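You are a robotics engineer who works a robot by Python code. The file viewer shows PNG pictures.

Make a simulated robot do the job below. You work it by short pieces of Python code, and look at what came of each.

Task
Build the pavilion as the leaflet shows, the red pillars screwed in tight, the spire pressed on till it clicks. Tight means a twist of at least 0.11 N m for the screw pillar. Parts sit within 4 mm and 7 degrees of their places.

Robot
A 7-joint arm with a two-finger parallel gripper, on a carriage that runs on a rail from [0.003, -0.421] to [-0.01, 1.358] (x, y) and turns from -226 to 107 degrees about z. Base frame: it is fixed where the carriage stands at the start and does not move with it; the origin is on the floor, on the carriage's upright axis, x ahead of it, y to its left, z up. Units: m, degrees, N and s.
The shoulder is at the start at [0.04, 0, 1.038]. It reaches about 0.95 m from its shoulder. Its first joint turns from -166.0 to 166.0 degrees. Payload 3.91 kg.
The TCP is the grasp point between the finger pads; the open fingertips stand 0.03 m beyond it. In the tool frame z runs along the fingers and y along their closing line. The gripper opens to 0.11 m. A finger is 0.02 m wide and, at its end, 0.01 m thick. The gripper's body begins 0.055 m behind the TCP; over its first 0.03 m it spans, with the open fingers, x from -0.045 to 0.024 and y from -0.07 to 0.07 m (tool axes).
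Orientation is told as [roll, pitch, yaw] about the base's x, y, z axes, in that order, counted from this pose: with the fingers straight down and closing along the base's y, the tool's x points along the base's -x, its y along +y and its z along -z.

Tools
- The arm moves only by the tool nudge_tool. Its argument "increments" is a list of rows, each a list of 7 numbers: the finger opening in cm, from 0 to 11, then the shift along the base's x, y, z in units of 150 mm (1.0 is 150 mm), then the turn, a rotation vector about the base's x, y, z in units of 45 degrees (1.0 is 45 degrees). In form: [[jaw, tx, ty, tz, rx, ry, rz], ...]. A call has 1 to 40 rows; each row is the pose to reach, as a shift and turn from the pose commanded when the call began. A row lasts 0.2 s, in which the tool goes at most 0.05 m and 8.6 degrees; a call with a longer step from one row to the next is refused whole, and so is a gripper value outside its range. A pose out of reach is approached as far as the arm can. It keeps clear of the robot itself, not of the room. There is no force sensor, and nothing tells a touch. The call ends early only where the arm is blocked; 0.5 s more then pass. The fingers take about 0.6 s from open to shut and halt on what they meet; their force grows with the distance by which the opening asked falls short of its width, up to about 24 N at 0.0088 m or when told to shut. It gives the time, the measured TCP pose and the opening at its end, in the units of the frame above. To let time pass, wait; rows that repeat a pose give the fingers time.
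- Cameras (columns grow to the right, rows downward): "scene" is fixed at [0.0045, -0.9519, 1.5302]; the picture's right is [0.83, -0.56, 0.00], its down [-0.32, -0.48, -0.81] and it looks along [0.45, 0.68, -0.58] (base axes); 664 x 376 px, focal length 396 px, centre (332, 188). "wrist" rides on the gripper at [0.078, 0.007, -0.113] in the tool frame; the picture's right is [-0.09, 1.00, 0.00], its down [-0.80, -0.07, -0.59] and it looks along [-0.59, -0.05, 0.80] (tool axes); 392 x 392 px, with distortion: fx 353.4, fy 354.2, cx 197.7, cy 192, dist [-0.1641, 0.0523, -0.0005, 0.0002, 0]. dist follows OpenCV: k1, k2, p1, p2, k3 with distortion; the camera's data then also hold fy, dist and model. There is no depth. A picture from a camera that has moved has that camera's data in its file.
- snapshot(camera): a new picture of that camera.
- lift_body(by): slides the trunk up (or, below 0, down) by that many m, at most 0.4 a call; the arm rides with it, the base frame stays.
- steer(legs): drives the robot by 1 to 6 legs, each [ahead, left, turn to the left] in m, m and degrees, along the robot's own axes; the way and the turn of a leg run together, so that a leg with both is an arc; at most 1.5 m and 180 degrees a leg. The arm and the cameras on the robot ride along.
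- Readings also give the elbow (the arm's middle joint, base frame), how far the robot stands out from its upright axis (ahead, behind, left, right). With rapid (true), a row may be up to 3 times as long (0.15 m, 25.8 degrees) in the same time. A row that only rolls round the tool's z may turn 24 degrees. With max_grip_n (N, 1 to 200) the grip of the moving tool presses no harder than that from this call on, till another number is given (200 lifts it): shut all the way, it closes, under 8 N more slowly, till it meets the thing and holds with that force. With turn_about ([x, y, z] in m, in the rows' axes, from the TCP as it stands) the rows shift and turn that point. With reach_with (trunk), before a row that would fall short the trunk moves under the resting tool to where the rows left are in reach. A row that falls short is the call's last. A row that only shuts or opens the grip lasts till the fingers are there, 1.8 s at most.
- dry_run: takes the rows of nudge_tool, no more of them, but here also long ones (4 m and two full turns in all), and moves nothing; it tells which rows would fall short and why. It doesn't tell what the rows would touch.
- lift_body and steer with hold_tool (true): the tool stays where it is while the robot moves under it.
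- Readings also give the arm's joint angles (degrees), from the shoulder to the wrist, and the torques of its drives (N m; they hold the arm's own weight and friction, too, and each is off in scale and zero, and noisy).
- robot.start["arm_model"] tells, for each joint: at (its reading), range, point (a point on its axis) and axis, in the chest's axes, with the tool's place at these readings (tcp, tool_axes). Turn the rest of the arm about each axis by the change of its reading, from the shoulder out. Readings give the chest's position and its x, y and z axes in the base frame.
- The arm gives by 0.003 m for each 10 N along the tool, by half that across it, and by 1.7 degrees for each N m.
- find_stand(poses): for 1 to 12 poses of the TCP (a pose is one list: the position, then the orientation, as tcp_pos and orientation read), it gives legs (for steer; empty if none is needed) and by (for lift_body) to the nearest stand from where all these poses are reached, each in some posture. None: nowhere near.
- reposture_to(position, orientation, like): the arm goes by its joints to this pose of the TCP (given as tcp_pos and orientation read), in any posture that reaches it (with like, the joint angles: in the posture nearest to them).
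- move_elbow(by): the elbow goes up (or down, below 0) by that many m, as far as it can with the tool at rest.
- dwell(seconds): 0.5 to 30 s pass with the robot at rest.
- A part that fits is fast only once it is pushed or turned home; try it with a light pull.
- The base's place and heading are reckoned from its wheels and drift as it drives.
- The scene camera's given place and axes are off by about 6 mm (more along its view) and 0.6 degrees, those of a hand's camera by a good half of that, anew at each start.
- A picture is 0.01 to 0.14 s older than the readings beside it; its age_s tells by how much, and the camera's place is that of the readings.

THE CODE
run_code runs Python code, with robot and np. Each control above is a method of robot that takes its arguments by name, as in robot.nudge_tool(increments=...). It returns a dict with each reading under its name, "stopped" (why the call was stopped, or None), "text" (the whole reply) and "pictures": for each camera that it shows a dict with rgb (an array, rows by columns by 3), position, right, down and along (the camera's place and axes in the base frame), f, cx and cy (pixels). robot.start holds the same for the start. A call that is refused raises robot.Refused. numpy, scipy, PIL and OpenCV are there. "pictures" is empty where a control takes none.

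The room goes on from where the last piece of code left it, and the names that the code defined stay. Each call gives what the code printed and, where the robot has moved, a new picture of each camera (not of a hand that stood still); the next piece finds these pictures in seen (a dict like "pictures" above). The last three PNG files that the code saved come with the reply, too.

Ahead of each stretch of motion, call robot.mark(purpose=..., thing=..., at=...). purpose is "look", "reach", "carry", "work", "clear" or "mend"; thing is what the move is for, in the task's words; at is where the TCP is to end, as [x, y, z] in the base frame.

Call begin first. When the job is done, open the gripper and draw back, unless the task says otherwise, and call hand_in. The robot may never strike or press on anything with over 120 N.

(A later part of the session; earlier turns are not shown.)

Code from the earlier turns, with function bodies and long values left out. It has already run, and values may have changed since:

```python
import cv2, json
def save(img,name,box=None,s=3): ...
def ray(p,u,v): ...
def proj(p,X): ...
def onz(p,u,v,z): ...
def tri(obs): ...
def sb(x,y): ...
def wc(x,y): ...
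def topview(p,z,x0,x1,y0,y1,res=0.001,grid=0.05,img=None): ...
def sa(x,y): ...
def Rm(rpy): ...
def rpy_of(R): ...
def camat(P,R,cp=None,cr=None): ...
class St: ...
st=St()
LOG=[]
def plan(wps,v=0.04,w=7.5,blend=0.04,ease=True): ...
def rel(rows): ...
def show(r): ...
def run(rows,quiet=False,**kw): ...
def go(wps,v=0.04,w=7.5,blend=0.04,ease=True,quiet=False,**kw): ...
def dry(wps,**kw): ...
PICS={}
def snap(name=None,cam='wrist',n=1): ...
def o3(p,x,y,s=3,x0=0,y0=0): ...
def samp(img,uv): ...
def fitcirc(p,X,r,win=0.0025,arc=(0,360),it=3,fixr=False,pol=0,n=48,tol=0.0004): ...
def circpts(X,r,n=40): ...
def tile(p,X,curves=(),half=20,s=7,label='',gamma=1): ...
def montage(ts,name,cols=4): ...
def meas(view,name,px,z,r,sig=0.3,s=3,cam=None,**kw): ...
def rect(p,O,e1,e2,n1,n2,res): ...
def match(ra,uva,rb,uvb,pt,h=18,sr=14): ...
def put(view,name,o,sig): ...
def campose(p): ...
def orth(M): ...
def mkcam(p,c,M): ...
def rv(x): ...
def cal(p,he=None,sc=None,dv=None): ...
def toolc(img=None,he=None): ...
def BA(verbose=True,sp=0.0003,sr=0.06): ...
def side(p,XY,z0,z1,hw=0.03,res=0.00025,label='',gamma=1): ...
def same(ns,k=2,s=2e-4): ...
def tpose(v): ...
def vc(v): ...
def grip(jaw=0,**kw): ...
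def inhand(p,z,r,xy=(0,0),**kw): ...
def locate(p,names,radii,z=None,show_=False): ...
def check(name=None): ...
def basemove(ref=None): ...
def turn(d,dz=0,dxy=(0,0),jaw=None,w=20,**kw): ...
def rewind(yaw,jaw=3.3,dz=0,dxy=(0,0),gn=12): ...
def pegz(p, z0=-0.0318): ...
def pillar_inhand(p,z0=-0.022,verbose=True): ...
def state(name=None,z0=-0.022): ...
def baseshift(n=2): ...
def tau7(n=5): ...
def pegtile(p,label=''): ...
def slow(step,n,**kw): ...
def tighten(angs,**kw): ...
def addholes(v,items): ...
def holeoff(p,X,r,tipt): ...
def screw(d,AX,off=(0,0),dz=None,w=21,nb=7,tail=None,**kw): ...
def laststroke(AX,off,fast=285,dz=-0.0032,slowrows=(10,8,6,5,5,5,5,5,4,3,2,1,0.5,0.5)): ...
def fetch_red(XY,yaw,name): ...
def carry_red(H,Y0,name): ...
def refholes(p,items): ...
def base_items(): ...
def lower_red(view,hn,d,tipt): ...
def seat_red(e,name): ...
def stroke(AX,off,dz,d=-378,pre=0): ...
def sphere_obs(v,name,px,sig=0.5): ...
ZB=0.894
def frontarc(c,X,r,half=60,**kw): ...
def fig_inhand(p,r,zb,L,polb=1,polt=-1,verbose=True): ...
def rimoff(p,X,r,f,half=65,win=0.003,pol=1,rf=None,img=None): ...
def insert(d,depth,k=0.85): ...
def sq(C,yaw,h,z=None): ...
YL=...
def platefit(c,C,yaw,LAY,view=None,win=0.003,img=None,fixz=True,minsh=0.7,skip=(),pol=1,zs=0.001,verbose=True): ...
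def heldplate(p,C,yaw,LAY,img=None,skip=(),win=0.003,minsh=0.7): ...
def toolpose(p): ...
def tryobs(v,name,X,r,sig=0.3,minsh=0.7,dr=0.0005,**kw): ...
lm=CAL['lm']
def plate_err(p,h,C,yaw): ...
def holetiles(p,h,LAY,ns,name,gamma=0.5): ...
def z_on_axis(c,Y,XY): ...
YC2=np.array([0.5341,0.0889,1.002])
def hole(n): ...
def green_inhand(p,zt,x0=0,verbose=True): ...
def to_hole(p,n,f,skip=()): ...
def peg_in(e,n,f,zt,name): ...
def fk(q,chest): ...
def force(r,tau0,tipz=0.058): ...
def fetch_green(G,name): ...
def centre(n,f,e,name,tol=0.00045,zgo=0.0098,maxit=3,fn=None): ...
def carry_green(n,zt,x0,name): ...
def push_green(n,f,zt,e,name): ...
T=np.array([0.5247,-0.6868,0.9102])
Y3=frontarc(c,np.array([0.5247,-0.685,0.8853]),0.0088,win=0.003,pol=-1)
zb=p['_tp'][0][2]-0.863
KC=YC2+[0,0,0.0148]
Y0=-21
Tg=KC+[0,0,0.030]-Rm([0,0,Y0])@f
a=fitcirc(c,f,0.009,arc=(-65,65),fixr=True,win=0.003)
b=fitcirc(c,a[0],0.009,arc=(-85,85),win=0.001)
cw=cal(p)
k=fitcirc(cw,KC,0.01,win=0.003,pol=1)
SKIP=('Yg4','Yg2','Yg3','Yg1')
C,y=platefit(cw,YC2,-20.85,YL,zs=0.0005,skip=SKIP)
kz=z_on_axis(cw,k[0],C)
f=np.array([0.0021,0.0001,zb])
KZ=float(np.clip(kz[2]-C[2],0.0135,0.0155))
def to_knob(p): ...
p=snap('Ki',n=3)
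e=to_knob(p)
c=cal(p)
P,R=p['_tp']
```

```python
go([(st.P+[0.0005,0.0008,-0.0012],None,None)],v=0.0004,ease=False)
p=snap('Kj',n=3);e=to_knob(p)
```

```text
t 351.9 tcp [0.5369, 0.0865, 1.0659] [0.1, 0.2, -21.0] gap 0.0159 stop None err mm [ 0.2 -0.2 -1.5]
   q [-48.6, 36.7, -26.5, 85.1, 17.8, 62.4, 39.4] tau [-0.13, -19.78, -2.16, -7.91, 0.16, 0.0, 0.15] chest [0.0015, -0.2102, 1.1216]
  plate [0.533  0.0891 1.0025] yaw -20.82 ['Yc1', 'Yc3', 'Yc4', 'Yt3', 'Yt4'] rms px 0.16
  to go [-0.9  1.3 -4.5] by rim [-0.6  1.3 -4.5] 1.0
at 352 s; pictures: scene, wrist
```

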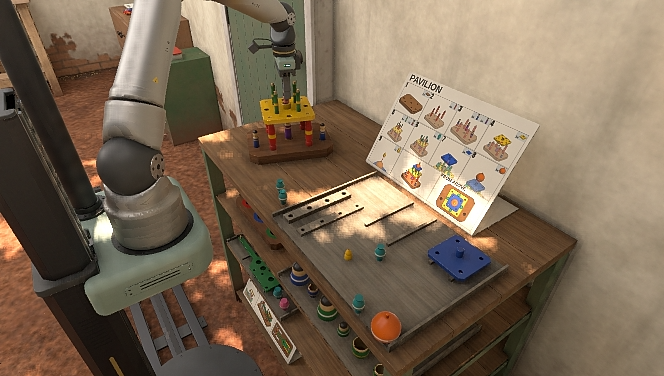

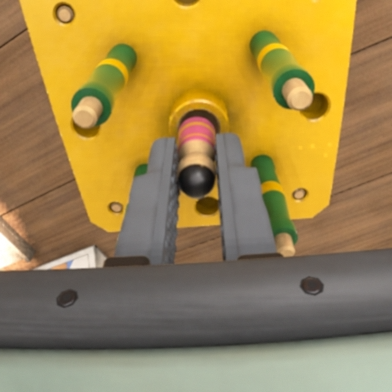

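```python
go([(st.P+[-0.0004,0.0008,-0.0025],None,None)],v=0.0007,ease=False)
p=snap('Kk',n=3);e=to_knob(p)
if np.linalg.norm(e[:2])<0.001:
    tau0=np.mean([l[2]['joint torques'] for l in LOG[-3:]],0)
    r=go([(st.P+[e[0]*0.3,e[1]*0.3,e[2]-0.003],None,None)],v=0.002,ease=False);print(force(r,tau0,0.044)[0])
    p=snap('Kl',n=3);e=to_knob(p)
c=cal(p);P,R=p['_tp'];montage([tile(c,P+R@f,half=35,s=9)],'a.png')
```

```text
t 353.0 tcp [0.5379, 0.0866, 1.0651] [0.1, 0.2, -21.0] gap 0.0159 stop None err mm [ 1.6 -0.9  0.2]
   q [-48.5, 36.9, -26.4, 85.2, 17.8, 62.1, 39.3] tau [-0.33, -20.42, -2.04, -7.8, 0.11, -0.05, 0.03] chest [0.0014, -0.2103, 1.1216]
  plate [0.5341 0.0892 1.0031] yaw -20.87 ['Yc1', 'Yc3', 'Yc4', 'Yt3', 'Yt4'] rms px 0.16
  to go [-0.8  1.3 -2.3] by rim [-0.5  1.1 -2.3] 1.0
at 353 s; pictures: scene, wrist, a.png
```

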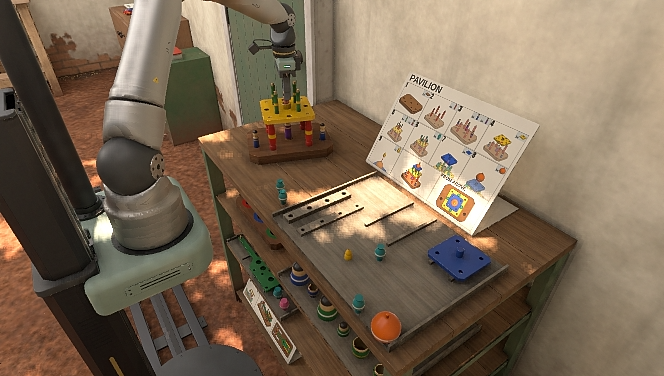

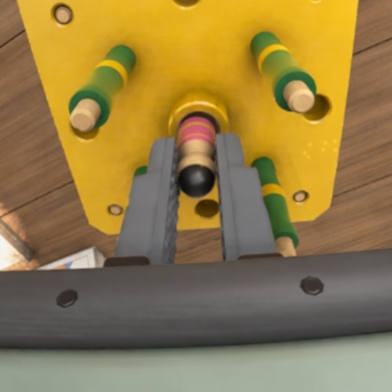

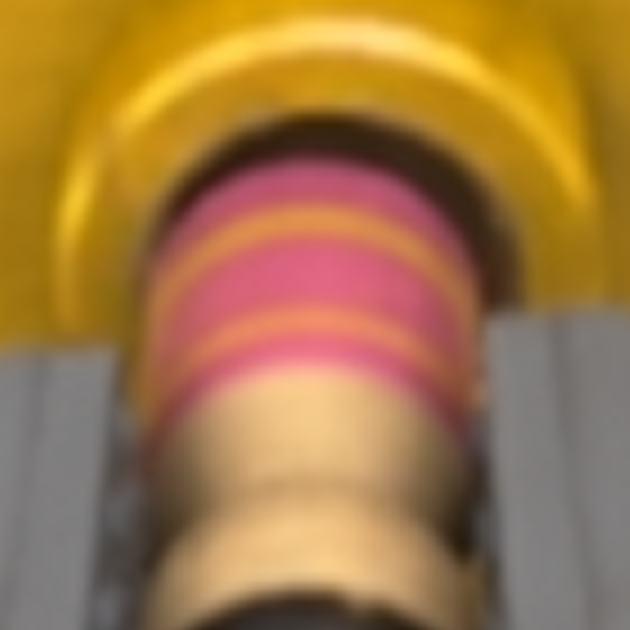

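```python
tau0=np.mean([l[2]['joint torques'] for l in LOG[-3:]],0)
P0=st.P.copy()
r=go([(P0+[-0.0005,0.001,-0.0005],None,None),(P0+[-0.0005,0.001,-0.005],None,None)],v=0.0015,ease=False,blend=0.0003);print(force(r,tau0,0.044)[0])
p=snap('Kl',n=3);e=to_knob(p)
c=cal(p);P,R=p['_tp'];montage([tile(c,P+R@f,half=35,s=9)],'a.png')
```

```text
t 354.0 tcp [0.5364, 0.0891, 1.0603] [0.1, 0.2, -21.0] gap 0.0159 stop None err mm [0.6 0.6 0.4]
   q [-48.7, 37.2, -26.3, 85.3, 17.9, 61.7, 39.5] tau [-0.41, -19.93, -1.84, -8.14, 0.17, -0.15, 0.1] chest [0.0015, -0.2102, 1.1216]
[-0.4553 -0.4904  0.3504]
  plate [0.5339 0.0896 1.0024] yaw -20.93 ['Yc1', 'Yc3', 'Yc4', 'Yt3', 'Yt4'] rms px 0.12
  to go [-0.2 -0.8  2.1] by rim [-0.  -0.6  2.1] 1.0
at 354 s; pictures: scene, wrist, a.png
```

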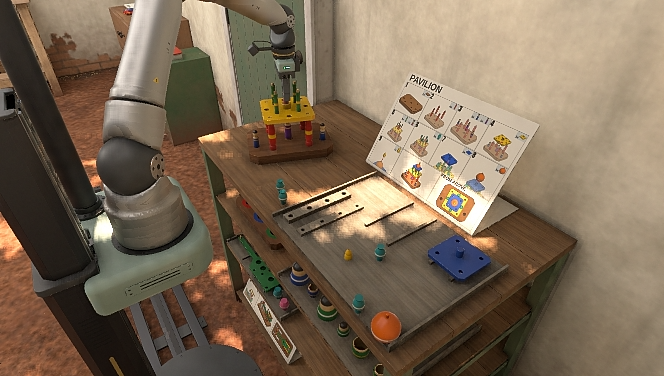

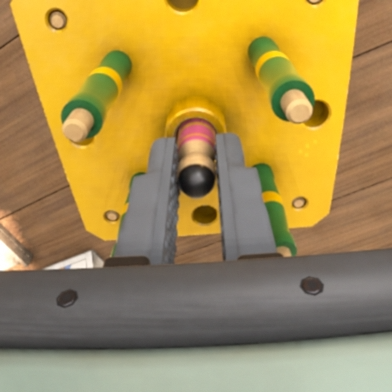

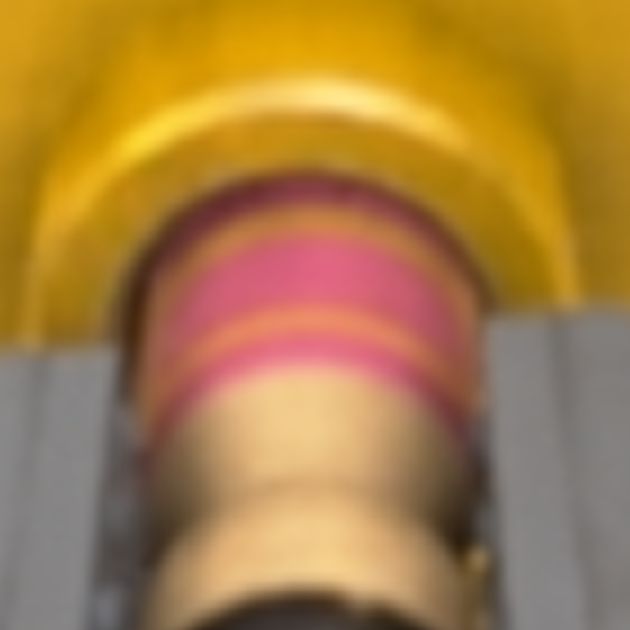

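```python
r=go([(st.P+[0,-0.0003,-0.0085],None,None)],v=0.004);F=force(r,tau0,0.044)[0];print(F)
p=snap('Km',n=2);e=to_knob(p)
if F[2]<1.8:
    r=go([(st.P+[0,0,-(0.0142-e[2])],None,None)],v=0.003);F=force(r,tau0,0.044)[0];print(F)
    p=snap('Kn',n=2);e=to_knob(p)
```

```text
t 355.2 tcp [0.5363, 0.0887, 1.0536] [0.0, 0.0, -21.0] gap 0.0159 stop None err mm [0.5 0.5 2.2]
   q [-48.7, 37.7, -26.1, 85.7, 18.0, 60.8, 39.5] tau [-1.41, -16.32, 0.08, -6.03, 0.68, -0.32, 0.12] chest [0.0011, -0.2106, 1.1217]
[-0.3292 -2.8112  7.8398]
  plate [0.5341 0.0888 1.002 ] yaw -20.86 ['Yc1', 'Yc3', 'Yc4', 'Yt3', 'Yt4'] rms px 0.28
  to go [ 0.3 -1.   8.1] by rim [ 0.4 -0.9  8.1] 1.0
at 355 s; pictures: scene, wrist
```

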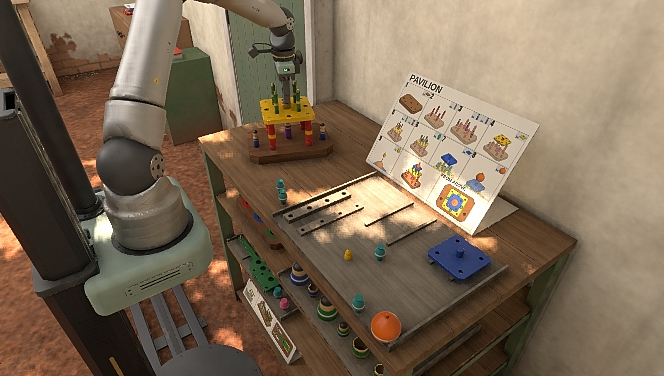

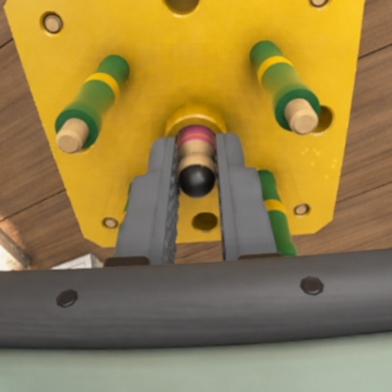

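```python
robot.mark(purpose='clear',thing='pink figure',at=list(st.P+[0,0,0.07]))
run([np.r_[st.P+[0,-0.0003,0.0012],st.rpy,2.8],np.r_[st.P+[0,-0.0003,0.0012],st.rpy,2.8]],quiet=True)
pk=snap('Ko',n=2)
T=np.r_[lm['T2'][:2],0.9065]
robot.mark(purpose='reach',thing='teal lantern',at=list(T))
m=st.P+(T-st.P)*0.55
go([(np.r_[st.P[:2],1.13],None,2.8),(np.r_[m[:2],1.125],[0,0,-42],3.6),(np.r_[T[:2],1.03],[0,0,-62],3.9),(T,[0,0,-65],3.9)],blend=0.025)
p=snap('La1',n=3);c=cal(p);P,R=p['_tp']
a=fitcirc(c,lm['T2'],0.0085,win=0.003);a=fitcirc(c,a[0],0.0085,win=0.001);print(a,R.T@(a[0]-P))
b=frontarc(c,np.r_[a[0][:2],0.863],0.0068,win=0.002);print(b)
montage([tile(c,a[0]-[0,0,0.018],[circpts(a[0],a[1]),circpts(b[0],0.0068)],half=55,s=7),cv2.resize(side(c,a[0],0.84,0.92,hw=0.04),(770,770))],'a.png')
print(z_on_axis(c,b[0],a[0]))
```

```text
t 359.2 tcp [0.3902, -0.1277, 0.9047] [0.0, 0.4, -65.2] gap 0.0381 stop None err mm [ 2.4 -2.  -1.8]
   q [-35.0, 30.2, -24.4, 134.3, 35.5, 21.6, 45.3] tau [0.03, -14.75, -1.04, -3.71, 0.18, -0.07, 0.1] chest [0.0015, -0.2103, 1.1215]
(array([ 0.3879, -0.1257,  0.9035]), np.float64(0.008455815903991987), 5.1826865357702645e-05, np.float64(0.9791666666666666)) [ 0.0015 -0.001   0.0013]
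(array([ 0.3877, -0.1255,  0.863 ]), 0.0068, 6.616305352751068e-05, np.float64(0.9166666666666666))
[ 0.3878 -0.1258  0.8624]
at 359 s; pictures: scene, wrist, a.png
```

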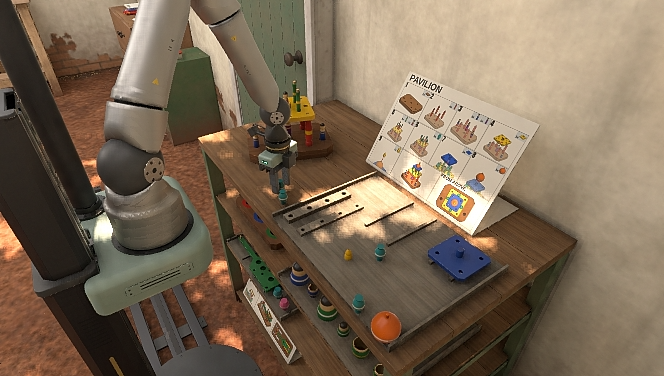

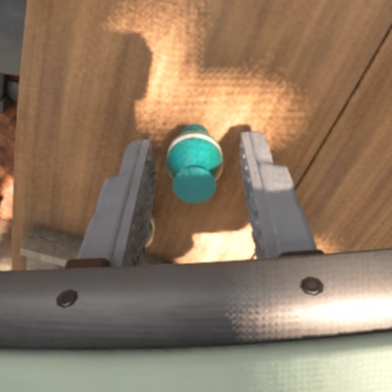

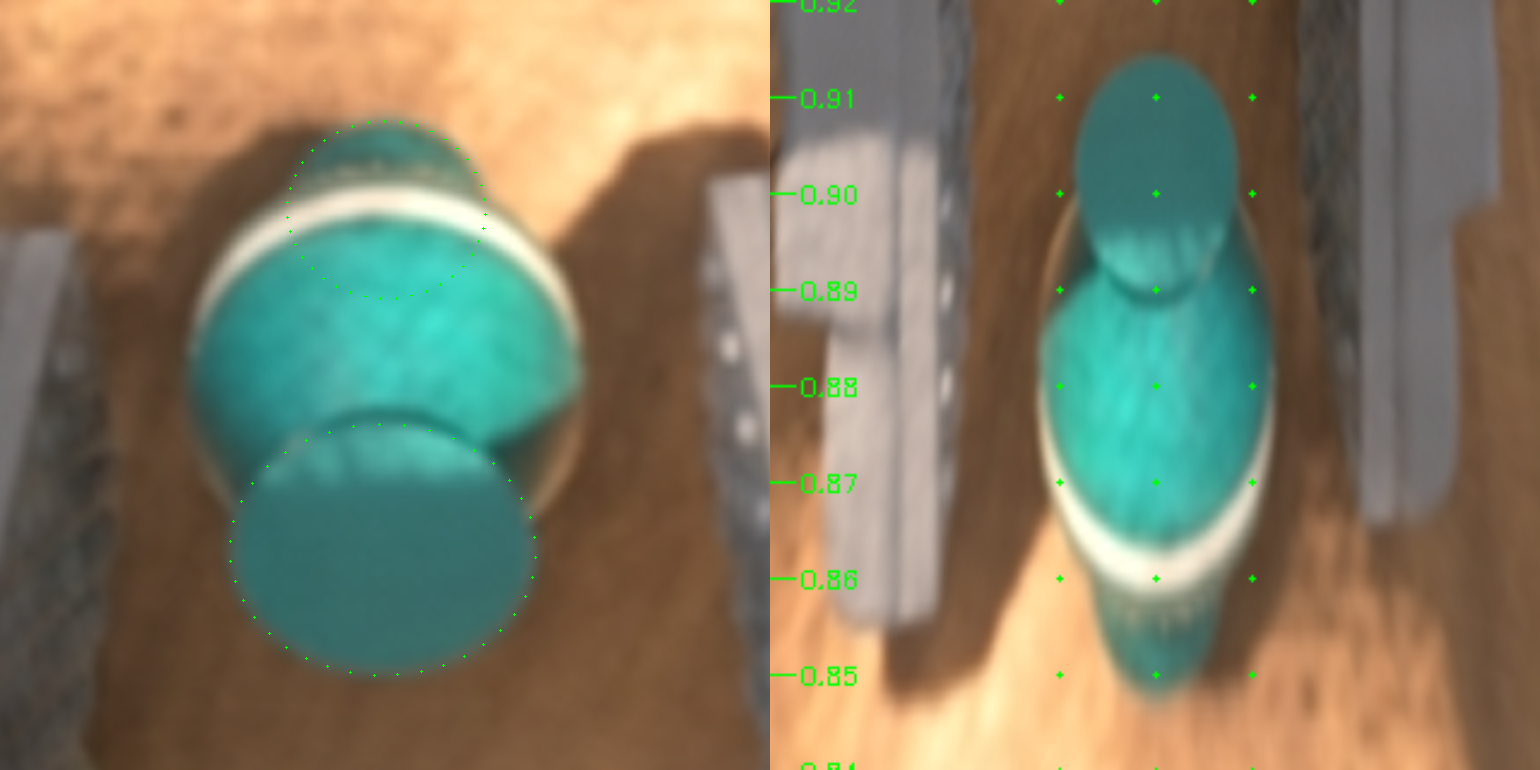

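```python
LT=0.0407
def teal_inhand(p,zt,x0=0,img=None):
    c=toolc(p);best=None
    for dx in (0,-0.002,0.002,-0.004,0.004):
        a=fitcirc(c,[x0+dx,0,zt],0.00845,win=0.0012,fixr=True)
        if best is None or a[3]>best[3]: best=a
        if a[3]>0.88: break
    X1=best[0];X2,_,_,s2=fitcirc(c,[X1[0],X1[1],zt+LT],0.007,arc=(-50,50),fixr=True,win=0.0012)
    print('  cap',np.round(X1*1e3,2),round(best[3],2),'foot',np.round(X2*1e3,2),round(s2,2))
    if img: montage([tile(c,(X1+X2)/2,[circpts(X1,0.00845),circpts(X2,0.007)],half=55,s=6)],img)
    return X1,X2,best[3]
def carry_teal(n,zt,x0,name,via=0.5):
    grip(0,max_grip_n=10,quiet=True)
    X1,X2,sh=teal_inhand(snap(name+'g',n=2),zt,x0);assert sh>0.75
    f=np.r_[X1[0],0,zt+LT];H=hole(n);Y0=-21
    Tg=H+[-0.0003,0.0002,0.012]-Rm([0,0,Y0])@f
    robot.mark(purpose='carry',thing='teal lantern',at=list(Tg-[0,0,0.02]))
    m=st.P+(Tg-st.P)*via
    go([(st.P+[0,0,0.11],None,None),(np.r_[m[:2],1.14],[0,0,Y0-8],None),(np.r_[Tg[:2],1.14],[0,0,Y0],None),(Tg,None,None)],blend=0.025)
    p=snap(name,n=3);X1,X2,sh=teal_inhand(p,zt,X1[0],'a.png');assert sh>0.75
    return p,X1,X2
zt=(R.T@(a[0]-P))[2]
p,X1,X2=carry_teal('Yt4',zt,0.0015,'Lh1')
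f=np.r_[X2[:2]*0.6+X1[:2]*0.4,zt+LT];e=to_hole(p,'Yt4',f,skip=SKIP+('Yt4',))
c=cal(p);P,R=p['_tp'];print(frontarc(c,P+R@f+e,0.0075,win=0.0012,pol=1)[0]-P-R@f)
```

```text
cap [2.39 0.06 1.3 ] 0.88 foot [ 1.63 -0.2  42.  ] 1.0
t 364.0 tcp [0.5968, 0.0684, 1.0554] [0.2, 0.1, -21.6] gap 0.0232 stop None err mm [ 2.8  2.2 -0.6]
   q [-43.0, 44.0, -27.7, 74.7, 21.0, 66.3, 35.0] tau [-0.01, -22.25, -1.91, -7.39, 0.19, -0.17, 0.14] chest [0.0014, -0.2103, 1.1215]
  cap [2.5  0.06 1.3 ] 0.94 foot [ 1.89  0.02 42.  ] 1.0
  plate [0.5353 0.0892 1.002 ] yaw -20.87 ['Yt2'] rms px 0.00
  to go mm [ -0.1  -2.3 -11.4]
[-0.0001 -0.0022 -0.0114]
at 364 s; pictures: scene, wrist, a.png
```

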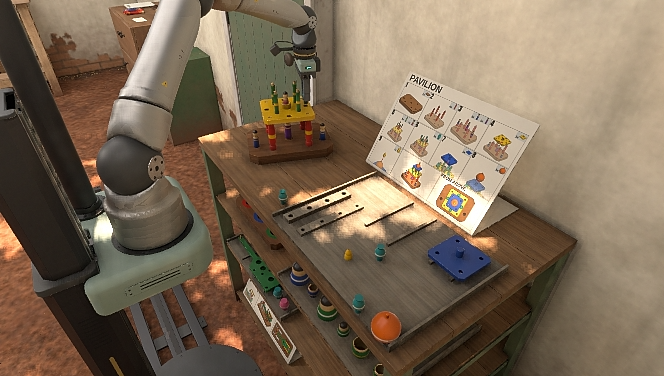

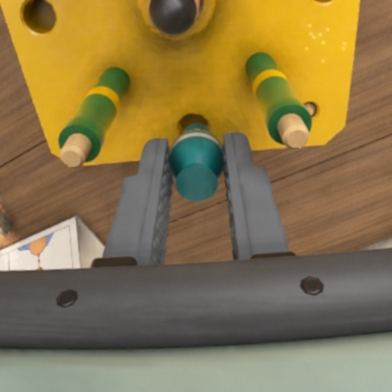

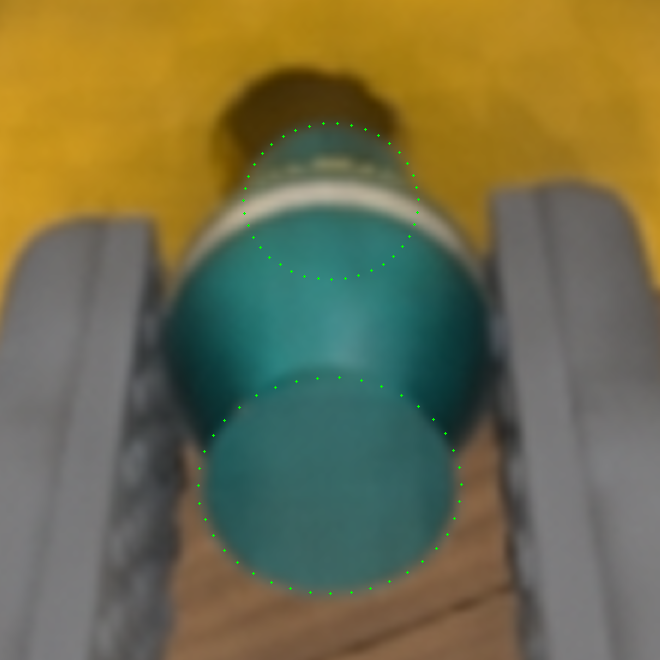

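```python
seqs=[['Gh1','Gi1'],['Gh2','Gh2i','Gc20','Gc21'],['Gh3','Gh3i'],['Gh4','Gh4i'],['Kh','Ki','Kj','Kk','Kl'],['Lh1']]
for s_ in seqs:
    prev=None
    for v in s_:
        p=PICS[v];c=cal(p);P,R=p['_tp']
        C,y=platefit(c,YC2,-20.87,YL,zs=0.0005,skip=('Yg4','Yg2','Yg3') if v[0]=='G' else SKIP+('Yt4',),verbose=False)
        Pt=P+np.array([0.5342,0.0892,1.0023])-C
        print(v,'step',None if prev is None else np.round((p['cmdP']-prev)*1e3,1),'err',np.round((Pt-p['cmdP'])*1e3,1));prev=p['cmdP']
    print()
for s_,Hh,rr in [(['Bl1h','Bl1i','Bl1j'],[0.6247,0.0224,ZB],0.0094),(['Bl2h','Bl2i'],[0.423,0.0988,ZB],0.0094),(['Ph','Pi'],[0.534,0.0892,ZB],0.0114)]:
    prev=None
    for v in s_:
        p=PICS[v];c=cal(p);P,R=p['_tp'];Y=frontarc(c,np.array(Hh),rr,half=50,win=0.002,pol=1)[0];Pt=P+np.array(Hh)-Y
        print(v,'step',None if prev is None else np.round((p['cmdP']-prev)*1e3,1),'err',np.round((Pt-p['cmdP'])*1e3,1));prev=p['cmdP']
```

```text
Gh1 step None err [ 1.1  0.4 -0.4]
Gi1 step [ -0.6   0.  -28.5] err [ 1.6  0.3 -0.8]

Gh2 step None err [ 0.2  0.6 -1.3]
Gh2i step [  0.8  -0.6 -13.6] err [-0.5 -0.6 -1.3]
Gc20 step [ 0.9  0.8 -0.9] err [ 0.2  1.9 -0.6]
Gc21 step [-0.5 -2.  -0.7] err [-0.2  0.1 -1.4]

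Gh3 step None err [-1.8 -0.1 -0.1]
Gh3i step [ 1.6 -0.  -3.4] err [-1.3 -0.3 -1. ]

Gh4 step None err [ 0.8 -1.7 -2.1]
Gh4i step [ 0.2  0.8 -1.4] err [ 0.3 -1.  -1.4]

Kh step None err [-0.1  3.9 -2.9]
Ki step [  0.7  -2.5 -22.1] err [-0.7  0.4 -2.7]
Kj step [ 0.5  0.8 -1.2] err [ 0.4  0.2 -1.2]
Kk step [-0.4  0.8 -2.5] err [ 0.7 -0.5 -0.9]
Kl step [-0.5  1.  -5. ] err [ 0.6  0.5 -0.3]

Lh1 step None err [ 0.3  2.2 -0.4]

Bl1h step None err [-2.5  0.   0.3]
Bl1i step [  2.7   0.3 -26. ] err [ 0.   0.3 -0.6]
Bl1j step [-1.1 -0.1 -3.3] err [ 0.4  1.1 -0.8]
Bl2h step None err [ 1.8 -1.   1.4]
Bl2i step [ -1.4   1.  -29.1] err [0.1 0.9 0.3]
Ph step None err [-0.2  0.3 -0.9]
Pi step [ -0.1   0.5 -26.8] err [0.6 0.8 0.8]
at 364 s; pictures: none, as the robot has not moved
```

```python
YC2=np.array([0.5342,0.0892,1.0023]);_,uu,vv=sq(YC2,-20.85,0)
MERR=np.array([0.0001,0.0003,-0.0007])
def teal_togo(p,n,f):
    c=cal(p);P,R=p['_tp'];out=[]
    try: out.append(to_hole(p,n,f,skip=SKIP+(n,)))
    except Exception as ex: pass
    X=P+R@f+out[0] if out else hole(n)
    Y,_,_,sh=frontarc(c,X,0.0075,half=45,win=0.0012,pol=1);er=Y-P-R@f;print('  by rim',np.round(er*1e3,1),round(sh,2))
    if sh>0.85 and er[2]<-0.0012: out.append(er)
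    return np.mean(out,0)
def lower_teal(n,f,name):
    Tg=hole(n)+[0,0,0.0035]-Rm(st.rpy)@f-MERR
    go([(Tg,None,None)],v=0.006,quiet=True)
    p=snap(name,n=3);return teal_togo(p,n,f)
def push_teal(n,f,zt,e,name):
    tau0=np.mean([l[2]['joint torques'] for l in LOG[-2:]],0)
    P0=st.P.copy();s=e[:2]*0.6
    r=go([(P0+[s[0],s[1],-0.0008],None,None),(P0+[s[0],s[1],e[2]-0.0015],None,None)],v=0.002,ease=False,blend=0.0003,quiet=True)
    F=force(r,tau0,0.042)[0];p=snap(name,n=3);e2=teal_togo(p,n,f);print('  F',np.round(F,1));teal_inhand(p,zt,f[0],'a.png')
    return e2,F,tau0
f=np.array([0.0019,0,zt+LT])
e=lower_teal('Yt4',f,'Li1')
if np.linalg.norm(e[:2])<0.0015: e2,F,tau0=push_teal('Yt4',f,zt,e,'Lj1')
```

```text
plate [0.5345 0.0893 1.0023] yaw -20.87 ['Yt2'] rms px 0.00
  to go mm [ 0.8 -1.2 -3.8]
  by rim [ 0.8 -0.7 -3.8] 1.0
  plate [0.5354 0.0892 1.0023] yaw -20.87 ['Yt2'] rms px 0.00
  to go mm [ 0.2 -0.4  2. ]
  by rim [-0.4 -0.1  2. ] 1.0
  F [-0.2  0.7 -0.9]
  cap [ 2.58 -0.05  1.3 ] 0.81 foot [ 1.82 -0.46 42.  ] 1.0
at 366 s; pictures: scene, wrist, a.png
```

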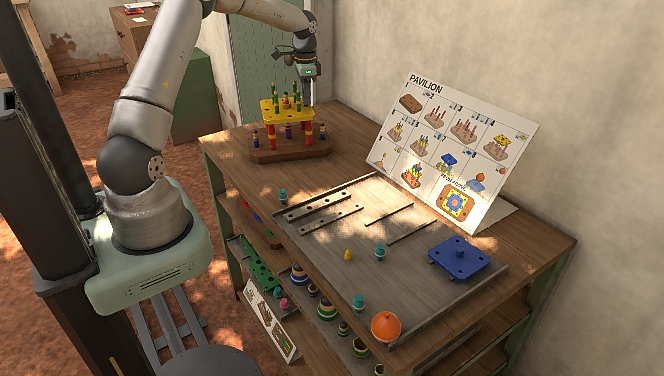

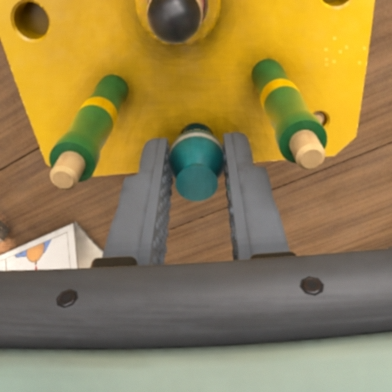

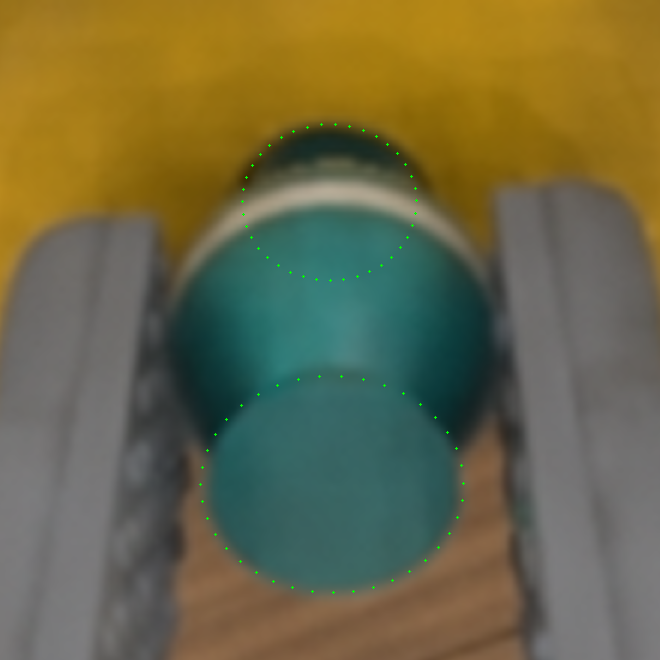

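```python
def bottom_teal(n,f,zt,e2,tau0,depth):
    r=go([(st.P+[0,0,-(depth-e2[2])],None,None)],v=0.004,quiet=True);F=force(r,tau0,0.042)[0]
    p=snap(n=2);e3=teal_togo(p,n,f);print('  F',np.round(F,1));teal_inhand(p,zt,f[0]);return e3,F
e3,F=bottom_teal('Yt4',f,zt,e2,tau0,0.009)
```

```text
plate [0.5358 0.0889 1.0023] yaw -20.87 ['Yt2'] rms px 0.00
  to go mm [ 0.5 -0.7  6.4]
  by rim [-0.3 -0.   6.4] 0.98
  F [-0.   0.1  5.1]
  cap [ 2.49 -0.01  1.3 ] 0.77 foot [ 2.93  0.47 42.  ] 0.62
at 367 s; pictures: scene, wrist
```

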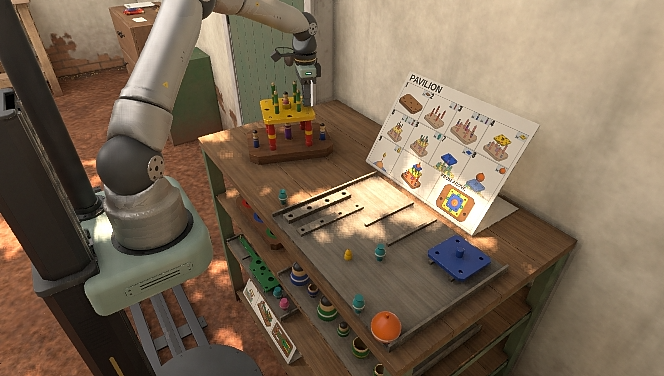

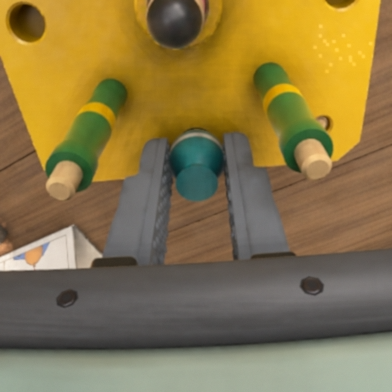

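```python
def fetch_teal(X,name,hover=False,yaw=-65,via=0.55,over=1.135):
    robot.mark(purpose='clear',thing='teal lantern',at=list(st.P+[0,0,0.08]))
    grip(3.6,quiet=True);snap(name+'rel',n=2)
    T=np.r_[X[:2],X[2]+0.003]
    robot.mark(purpose='reach',thing='teal lantern',at=list(T))
    m=st.P+(T-st.P)*via
    wp=[(np.r_[st.P[:2],over],None,3.6),(np.r_[m[:2],over-0.005],[0,0,(yaw-21)/2],3.8),(np.r_[T[:2],1.03],[0,0,yaw+3],3.9)]
    if hover:
        go(wp+[(T+[0,0,0.05],[0,0,yaw],3.9)],blend=0.025)
        p=snap(name+'h',n=3);c=cal(p);a=fitcirc(c,X,0.00845,win=0.004);a=fitcirc(c,a[0],0.00845,win=0.001);print(a);assert a[3]>0.7
        X=a[0];T=np.r_[X[:2],X[2]+0.003];go([(T,None,None)],v=0.025)
    else: go(wp+[(T,[0,0,yaw],3.9)],blend=0.025)
    p=snap(name,n=3);c=cal(p);P,R=p['_tp'];x=R.T@(X-P);X1,X2,sh=teal_inhand(p,x[2],x[0]);assert sh>0.7 and np.abs(X1[:2]).max()<0.0045
    return x[2],X1
def place_teal(n,zt,x0,name,via=0.5):
    p,X1,X2=carry_teal(n,zt,x0,name+'h',via)
    f=np.r_[X2[:2]*0.8+X1[:2]*0.2,zt+LT];assert abs(X1[0]-X2[0])<0.0016
    e=teal_togo(p,n,f);e=lower_teal(n,f,name+'i')
    if np.linalg.norm(e[:2])>0.0015:
        go([(st.P+[e[0]*0.6,e[1]*0.6,-0.0005],None,None)],v=0.0005,ease=False,quiet=True);e=teal_togo(snap(n=3),n,f)
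    assert np.linalg.norm(e[:2])<0.0018
    e2,F,tau0=push_teal(n,f,zt,e,name+'j')
    if e2[2]>0.0005 and F[2]<2.5:
        e3,F=bottom_teal(n,f,zt,e2,tau0,0.008);return f,e3,F,tau0
    print('CAUGHT');return f,e2,F,tau0
zt,X1=fetch_teal(lm['T1'],'La2')
f,e,F,tau0=place_teal('Yt3',zt,X1[0],'L2')
```

```text
t 371.6 tcp [0.3706, -0.1718, 0.9046] [0.1, 0.4, -65.0] gap 0.0387 stop None err mm [ 0.3  1.5 -2. ]
   q [-28.6, 28.1, -24.5, 138.9, 38.1, 19.1, 35.1] tau [0.3, -13.19, -0.87, -3.05, 0.23, -0.17, 0.03] chest [0.0004, -0.2099, 1.122]
  cap [-0.87 -0.74  1.21] 0.92 foot [-1.24 -1.04 41.91] 1.0
  cap [-1.06  0.01  1.21] 0.92 foot [-1.22 -0.29 41.91] 1.0
t 376.5 tcp [0.5568, 0.1485, 1.0552] [0.2, 0.2, -21.3] gap 0.0229 stop None err mm [ 1.8  0.8 -1. ]
   q [-50.3, 45.1, -27.0, 72.3, 20.7, 67.3, 43.6] tau [-0.39, -22.87, -2.5, -7.38, 0.24, -0.08, 0.02] chest [0.0006, -0.2098, 1.1219]
  cap [-0.81 -0.07  1.21] 0.9 foot [-0.98 -0.09 41.91] 1.0
  plate [0.5347 0.089  1.0032] yaw -20.68 ['Yc2', 'Yc4', 'Yt1'] rms px 0.34
  to go mm [ -0.2  -1.8 -10.9]
  by rim [ -0.1  -1.6 -10.9] 1.0
  plate [0.5347 0.089  1.0025] yaw -20.59 ['Yc2', 'Yc4', 'Yt1'] rms px 0.35
  to go mm [-0.5 -0.3 -2.6]
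  by rim [-0.5 -0.3 -2.6] 1.0
  plate [0.5344 0.0897 1.0029] yaw -20.65 ['Yc2', 'Yc4', 'Yt1'] rms px 0.12
  to go mm [ 0.6 -0.   1.4]
  by rim [0.5 0.2 1.4] 1.0
  F [ 0.2  0.2 -0.3]
  cap [-0.83 -0.04  1.21] 0.9 foot [-1.44  0.1  41.91] 0.98
  plate [0.5345 0.0893 1.003 ] yaw -20.63 ['Yc2', 'Yc4', 'Yt1'] rms px 0.14
  to go mm [0.4 0.4 8. ]
  by rim [0.1 1.3 8. ] 0.6
  F [0.4 0.4 0.2]
  cap [-0.81 -0.04  1.21] 0.9 foot [-0.45  0.46 41.91] 0.65
at 379 s; pictures: scene, wrist, a.png
```

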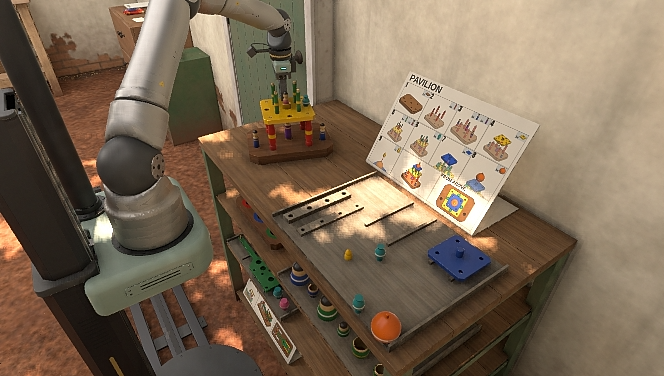

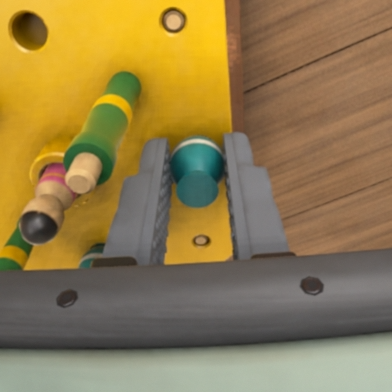

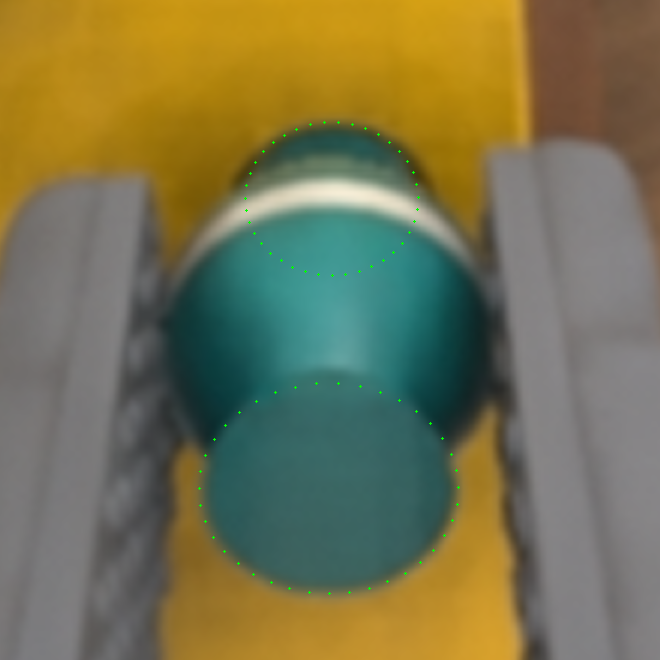

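```python
cP=vc('Pa');a=fitcirc(cP,onz(cP,732/3,460/3,0.9097),0.00845,win=0.002);print(a)
XT4=a[0]
zt,X1=fetch_teal(XT4,'La3',yaw=-40,via=0.4)
SKIP2=SKIP;SKIP=SKIP2+('Yt3','Yt4')
f,e,F,tau0=place_teal('Yt2',zt,X1[0],'L3',via=0.65)
```

```text
(array([ 0.4494, -0.4869,  0.9097]), np.float64(0.008407687114472043), 8.572015860967703e-05, np.float64(0.8958333333333334))
t 385.2 tcp [0.4481, -0.4871, 0.9106] [0.0, 0.2, -40.1] gap 0.0383 stop None err mm [-1.3 -0.2 -2.1]
   q [9.3, 43.0, -32.1, 108.6, 35.4, 38.9, -22.7] tau [-0.15, -19.31, -3.27, -4.88, 0.16, -0.14, 0.05] chest [0.0007, -0.2098, 1.1225]
  cap [-1.38 -1.24  1.13] 0.96 foot [-1.36 -1.22 41.83] 1.0
  cap [-1.17 -0.13  1.13] 1.0 foot [-1.23  0.04 41.83] 1.0
t 391.2 tcp [0.5091, 0.0308, 1.0552] [0.0, 0.3, -21.2] gap 0.0231 stop None err mm [-1.6 -1.1 -0.9]
   q [-49.6, 31.1, -30.0, 97.7, 18.4, 56.4, 33.9] tau [0.03, -18.17, -2.23, -6.89, 0.08, -0.06, 0.15] chest [0.001, -0.2107, 1.1231]
  cap [-1.14 -0.14  1.13] 0.94 foot [-0.86 -0.17 41.83] 0.88
  plate [0.5351 0.0892 1.0032] yaw -20.76 ['Yc1', 'Yc3'] rms px 0.20
  to go mm [  3.9  -0.  -10.5]
  by rim [  4.   -0.3 -10.5] 1.0
  plate [0.5344 0.0899 1.003 ] yaw -20.60 ['Yc1', 'Yc3'] rms px 0.14
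  to go mm [ 2.5 -0.4 -2.8]
  by rim [ 2.2 -0.4 -2.8] 0.98
  plate [0.535  0.0886 1.0028] yaw -20.62 ['Yc1', 'Yc3'] rms px 0.10
  to go mm [ 1.1 -0.7 -2.7]
  by rim [ 1.  -0.5 -2.7] 1.0
  plate [0.5344 0.089  1.0024] yaw -20.65 ['Yc1', 'Yc3'] rms px 0.01
  to go mm [-1.1 -0.2  1.5]
  by rim [-1.3  0.   1.5] 1.0
  F [-0.5 -0.4  1.4]
  cap [-1.15 -0.15  1.13] 0.88 foot [ 0.16 -0.71 41.83] 1.0
  plate [0.5344 0.0893 1.003 ] yaw -20.65 ['Yc1', 'Yc3'] rms px 0.13
  to go mm [-0.7  0.7  7.5]
  by rim [-0.7  0.7  7.5] 0.96
  F [-0.2 -0.3  0.6]
  cap [-1.17 -0.16  1.13] 0.9 foot [-1.17 -0.16 41.83] 0
at 395 s; pictures: scene, wrist, a.png
```

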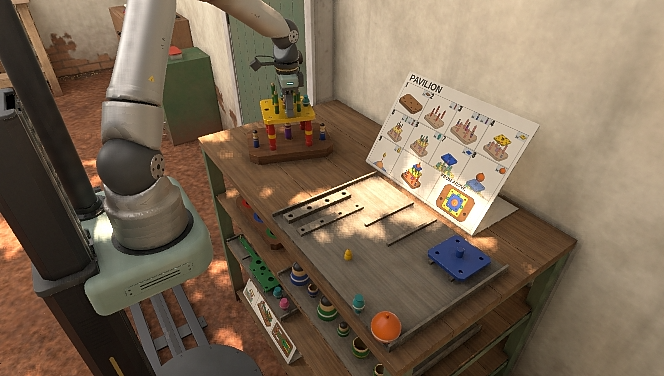

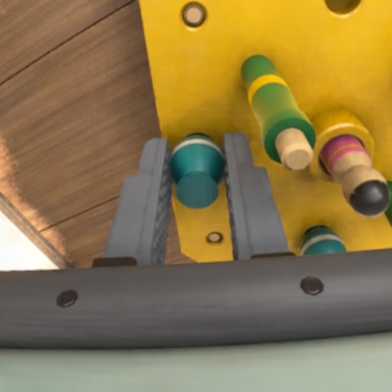

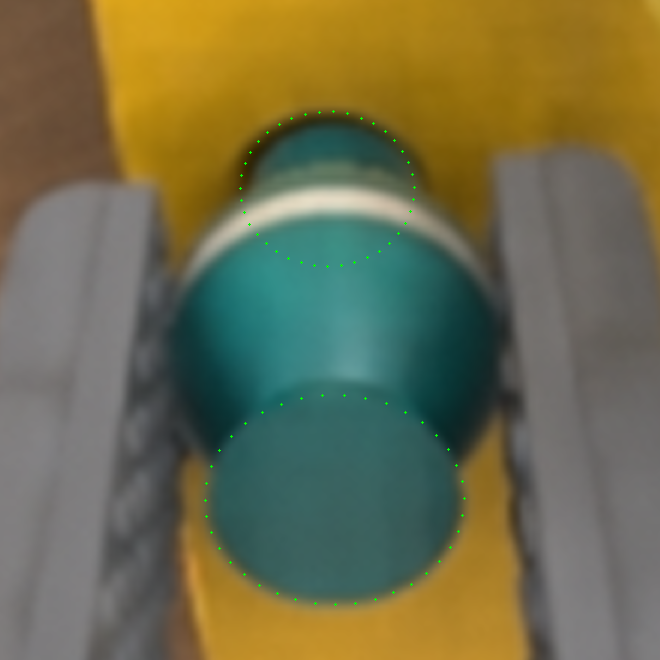

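```python
zt,X1=fetch_teal(np.r_[lm['T3'][:2],0.9097],'La4',hover=True,yaw=-75,via=0.4)
SKIP=SKIP2+('Yt3','Yt4','Yt2')
f,e,F,tau0=place_teal('Yt1',zt,X1[0],'L4',via=0.65)
```

```text
t 400.7 tcp [0.3249, -0.5699, 0.9611] [-0.1, 0.0, -75.2] gap 0.0391 stop None err mm [ 0.3  1.4 -1.6]
   q [16.1, 37.2, -44.7, 115.3, 38.2, 43.2, -9.1] tau [-0.17, -16.88, -3.92, -4.92, 0.07, -0.05, 0.16] chest [0.0022, -0.2098, 1.122]
(array([ 0.3232, -0.5736,  0.9097]), np.float64(0.00846818445665387), 0.0001528393233801513, np.float64(0.9375))
t 402.1 tcp [0.3244, -0.5728, 0.913] [-0.1, 0.0, -75.2] gap 0.0391 stop None err mm [1.2 0.8 0.3]
   q [20.7, 42.1, -39.1, 115.4, 43.2, 37.9, -13.2] tau [-0.6, -17.41, -3.49, -4.69, 0.17, -0.06, 0.13] chest [0.0022, -0.2098, 1.122]
  cap [-1.72 -0.71  3.19] 0.92 foot [-1.07 -0.63 43.89] 0.94
  cap [-1.79 -0.28  3.19] 0.98 foot [-1.11 -0.09 43.89] 1.0
t 409.1 tcp [0.4739, 0.1116, 1.056] [0.3, 0.2, -21.3] gap 0.0233 stop None err mm [-0.4 -0.5 -2.2]
   q [-56.5, 32.2, -27.5, 94.8, 17.3, 57.3, 44.4] tau [-0.28, -18.74, -2.24, -7.36, 0.12, -0.03, 0.13] chest [0.0017, -0.2105, 1.1229]
  cap [-1.85 -0.31  3.19] 0.94 foot [-0.77 -0.09 43.89] 1.0
  plate [0.5338 0.0897 1.0023] yaw -20.67 ['Yc1', 'Yc2'] rms px 0.00
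  to go mm [  1.3   0.  -10.6]
  by rim [  1.3   0.  -10.6] 1.0
  plate [0.5349 0.0884 1.0028] yaw -20.60 ['Yc1', 'Yc2'] rms px 0.10
  to go mm [ 0.8 -1.  -3.1]
  by rim [ 0.7 -0.7 -3.1] 1.0
  plate [0.5345 0.0894 1.0023] yaw -20.57 ['Yc1', 'Yc2'] rms px 0.00
  to go mm [ 0.3 -0.2  1. ]
  by rim [ 0.  -0.3  1. ] 1.0
  F [-0.3 -0.   0.7]
  cap [-1.76 -0.32  3.19] 0.98 foot [-0.99 -0.52 43.89] 0.98
  plate [0.5337 0.0895 1.002 ] yaw -20.59 ['Yc1', 'Yc2'] rms px 0.05
  to go mm [-0.8  1.   7.5]
  by rim [-1.   1.   7.5] 1.0
  F [1.3 0.9 0.8]
  cap [-1.75 -0.32  3.19] 0.96 foot [-2.87  0.24 43.89] 0.92
at 412 s; pictures: scene, wrist, a.png
```

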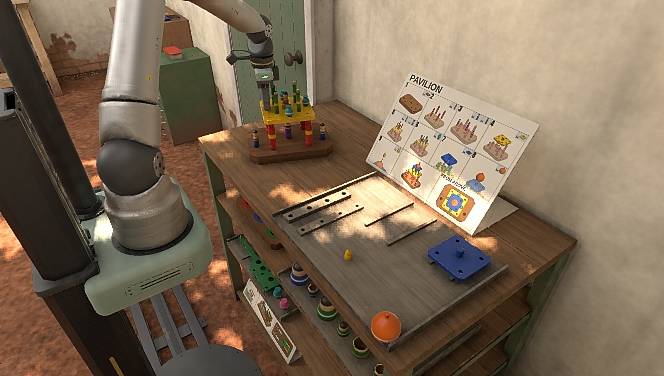

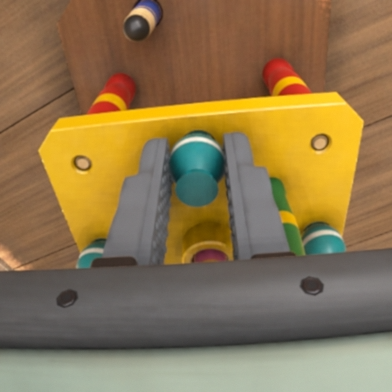

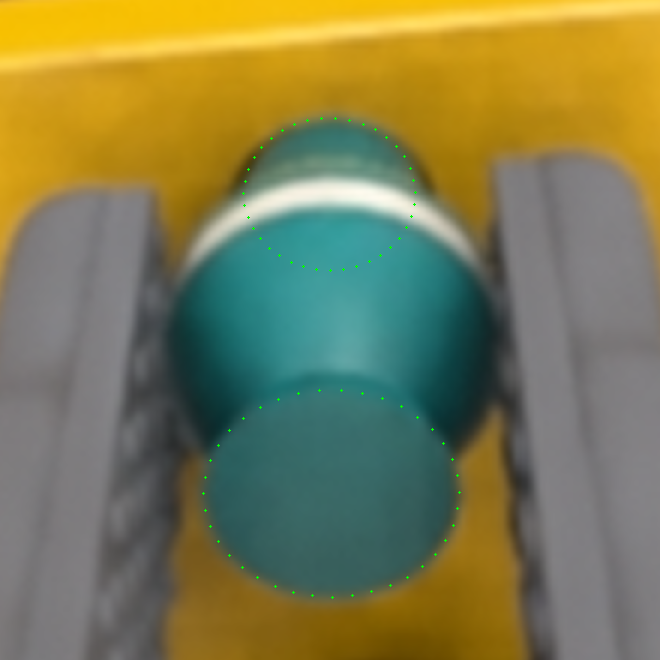

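```python
robot.mark(purpose='clear',thing='teal lantern',at=list(st.P+[0,0,0.08]))
grip(3.6,quiet=True)
robot.mark(purpose='reach',thing='blue roof',at=[0.59,-0.59,0.93])
go([(np.r_[st.P[:2],1.135],None,3.8),([0.522,0.085,1.14],None,9)],blend=0.025)
p=snap('GPk',n=4);c=cal(p);ts=[]
C,y=platefit(c,YC2,-20.8,YL,zs=0.0005,skip=[n for n in YL if n[1]!='c'])
GPG=[]
for n in ['Yg1','Yg2','Yg3','Yg4']:
    X=hole(n)+[0,0,0.0703];a=fitcirc(c,X-[0,0,0.0079],0.007,win=0.0015);b=fitcirc(c,np.r_[a[0][:2],X[2]],0.004,win=0.001)
    print(n,np.round((a[0]-X)*1e3,1),round(a[1]*1e3,2),round(a[3],2),np.round((b[0]-X)*1e3,1),round(b[1]*1e3,2),round(b[3],2));GPG.append(b[0])
    ts.append(tile(c,X,[circpts(a[0],a[1],20),circpts(b[0],b[1],16)],half=25,s=6,label=n))
for n in ['Yt1','Yt2','Yt3','Yt4']:
    X=hole(n)+[0,0,0.0407-0.008];a=fitcirc(c,X,0.00845,win=0.002);print(n,np.round((a[0]-X)*1e3,1),round(a[1]*1e3,2),round(a[3],2))
montage(ts,'a.png');save(p['rgb'],'b.png',(0,0,392,280),3)
```

```text
t 414.4 tcp [0.5211, 0.0861, 1.1387] [0.2, -0.1, -21.3] gap 0.0898 stop None err mm [-0.9  1.1 -1.3]
   q [-50.7, 30.9, -28.2, 82.6, 15.1, 70.2, 42.0] tau [-0.26, -18.43, -2.03, -8.12, 0.05, -0.03, 0.13] chest [0.0015, -0.2104, 1.1229]
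  plate [0.5344 0.089  1.0027] yaw -20.69 ['Yc1', 'Yc3', 'Yc4'] rms px 0.14
Yg1 [ 0.2 -0.6 -7.9] 6.85 0.83 [ 0.1 -0.7  0. ] 4.08 0.92
Yg2 [-0.  -0.  -7.9] 6.81 0.88 [-0.2  0.1  0. ] 3.96 0.88
Yg3 [ 0.5 -0.3 -7.9] 6.86 0.56 [ 0.6 -0.2  0. ] 4.07 0.96
Yg4 [ 0.2 -0.3 -7.9] 6.78 0.56 [ 0.5 -0.3  0. ] 4.11 0.88
Yt1 [-1.9 -0.2  0. ] 10.51 0.46
Yt2 [ 0.5 -0.9  0. ] 8.46 0.79
Yt3 [-0.5 -0.4  0. ] 8.39 0.85
Yt4 [ 1.3 -0.2  0. ] 8.51 0.98
at 414 s; pictures: scene, wrist, a.png, b.png
```

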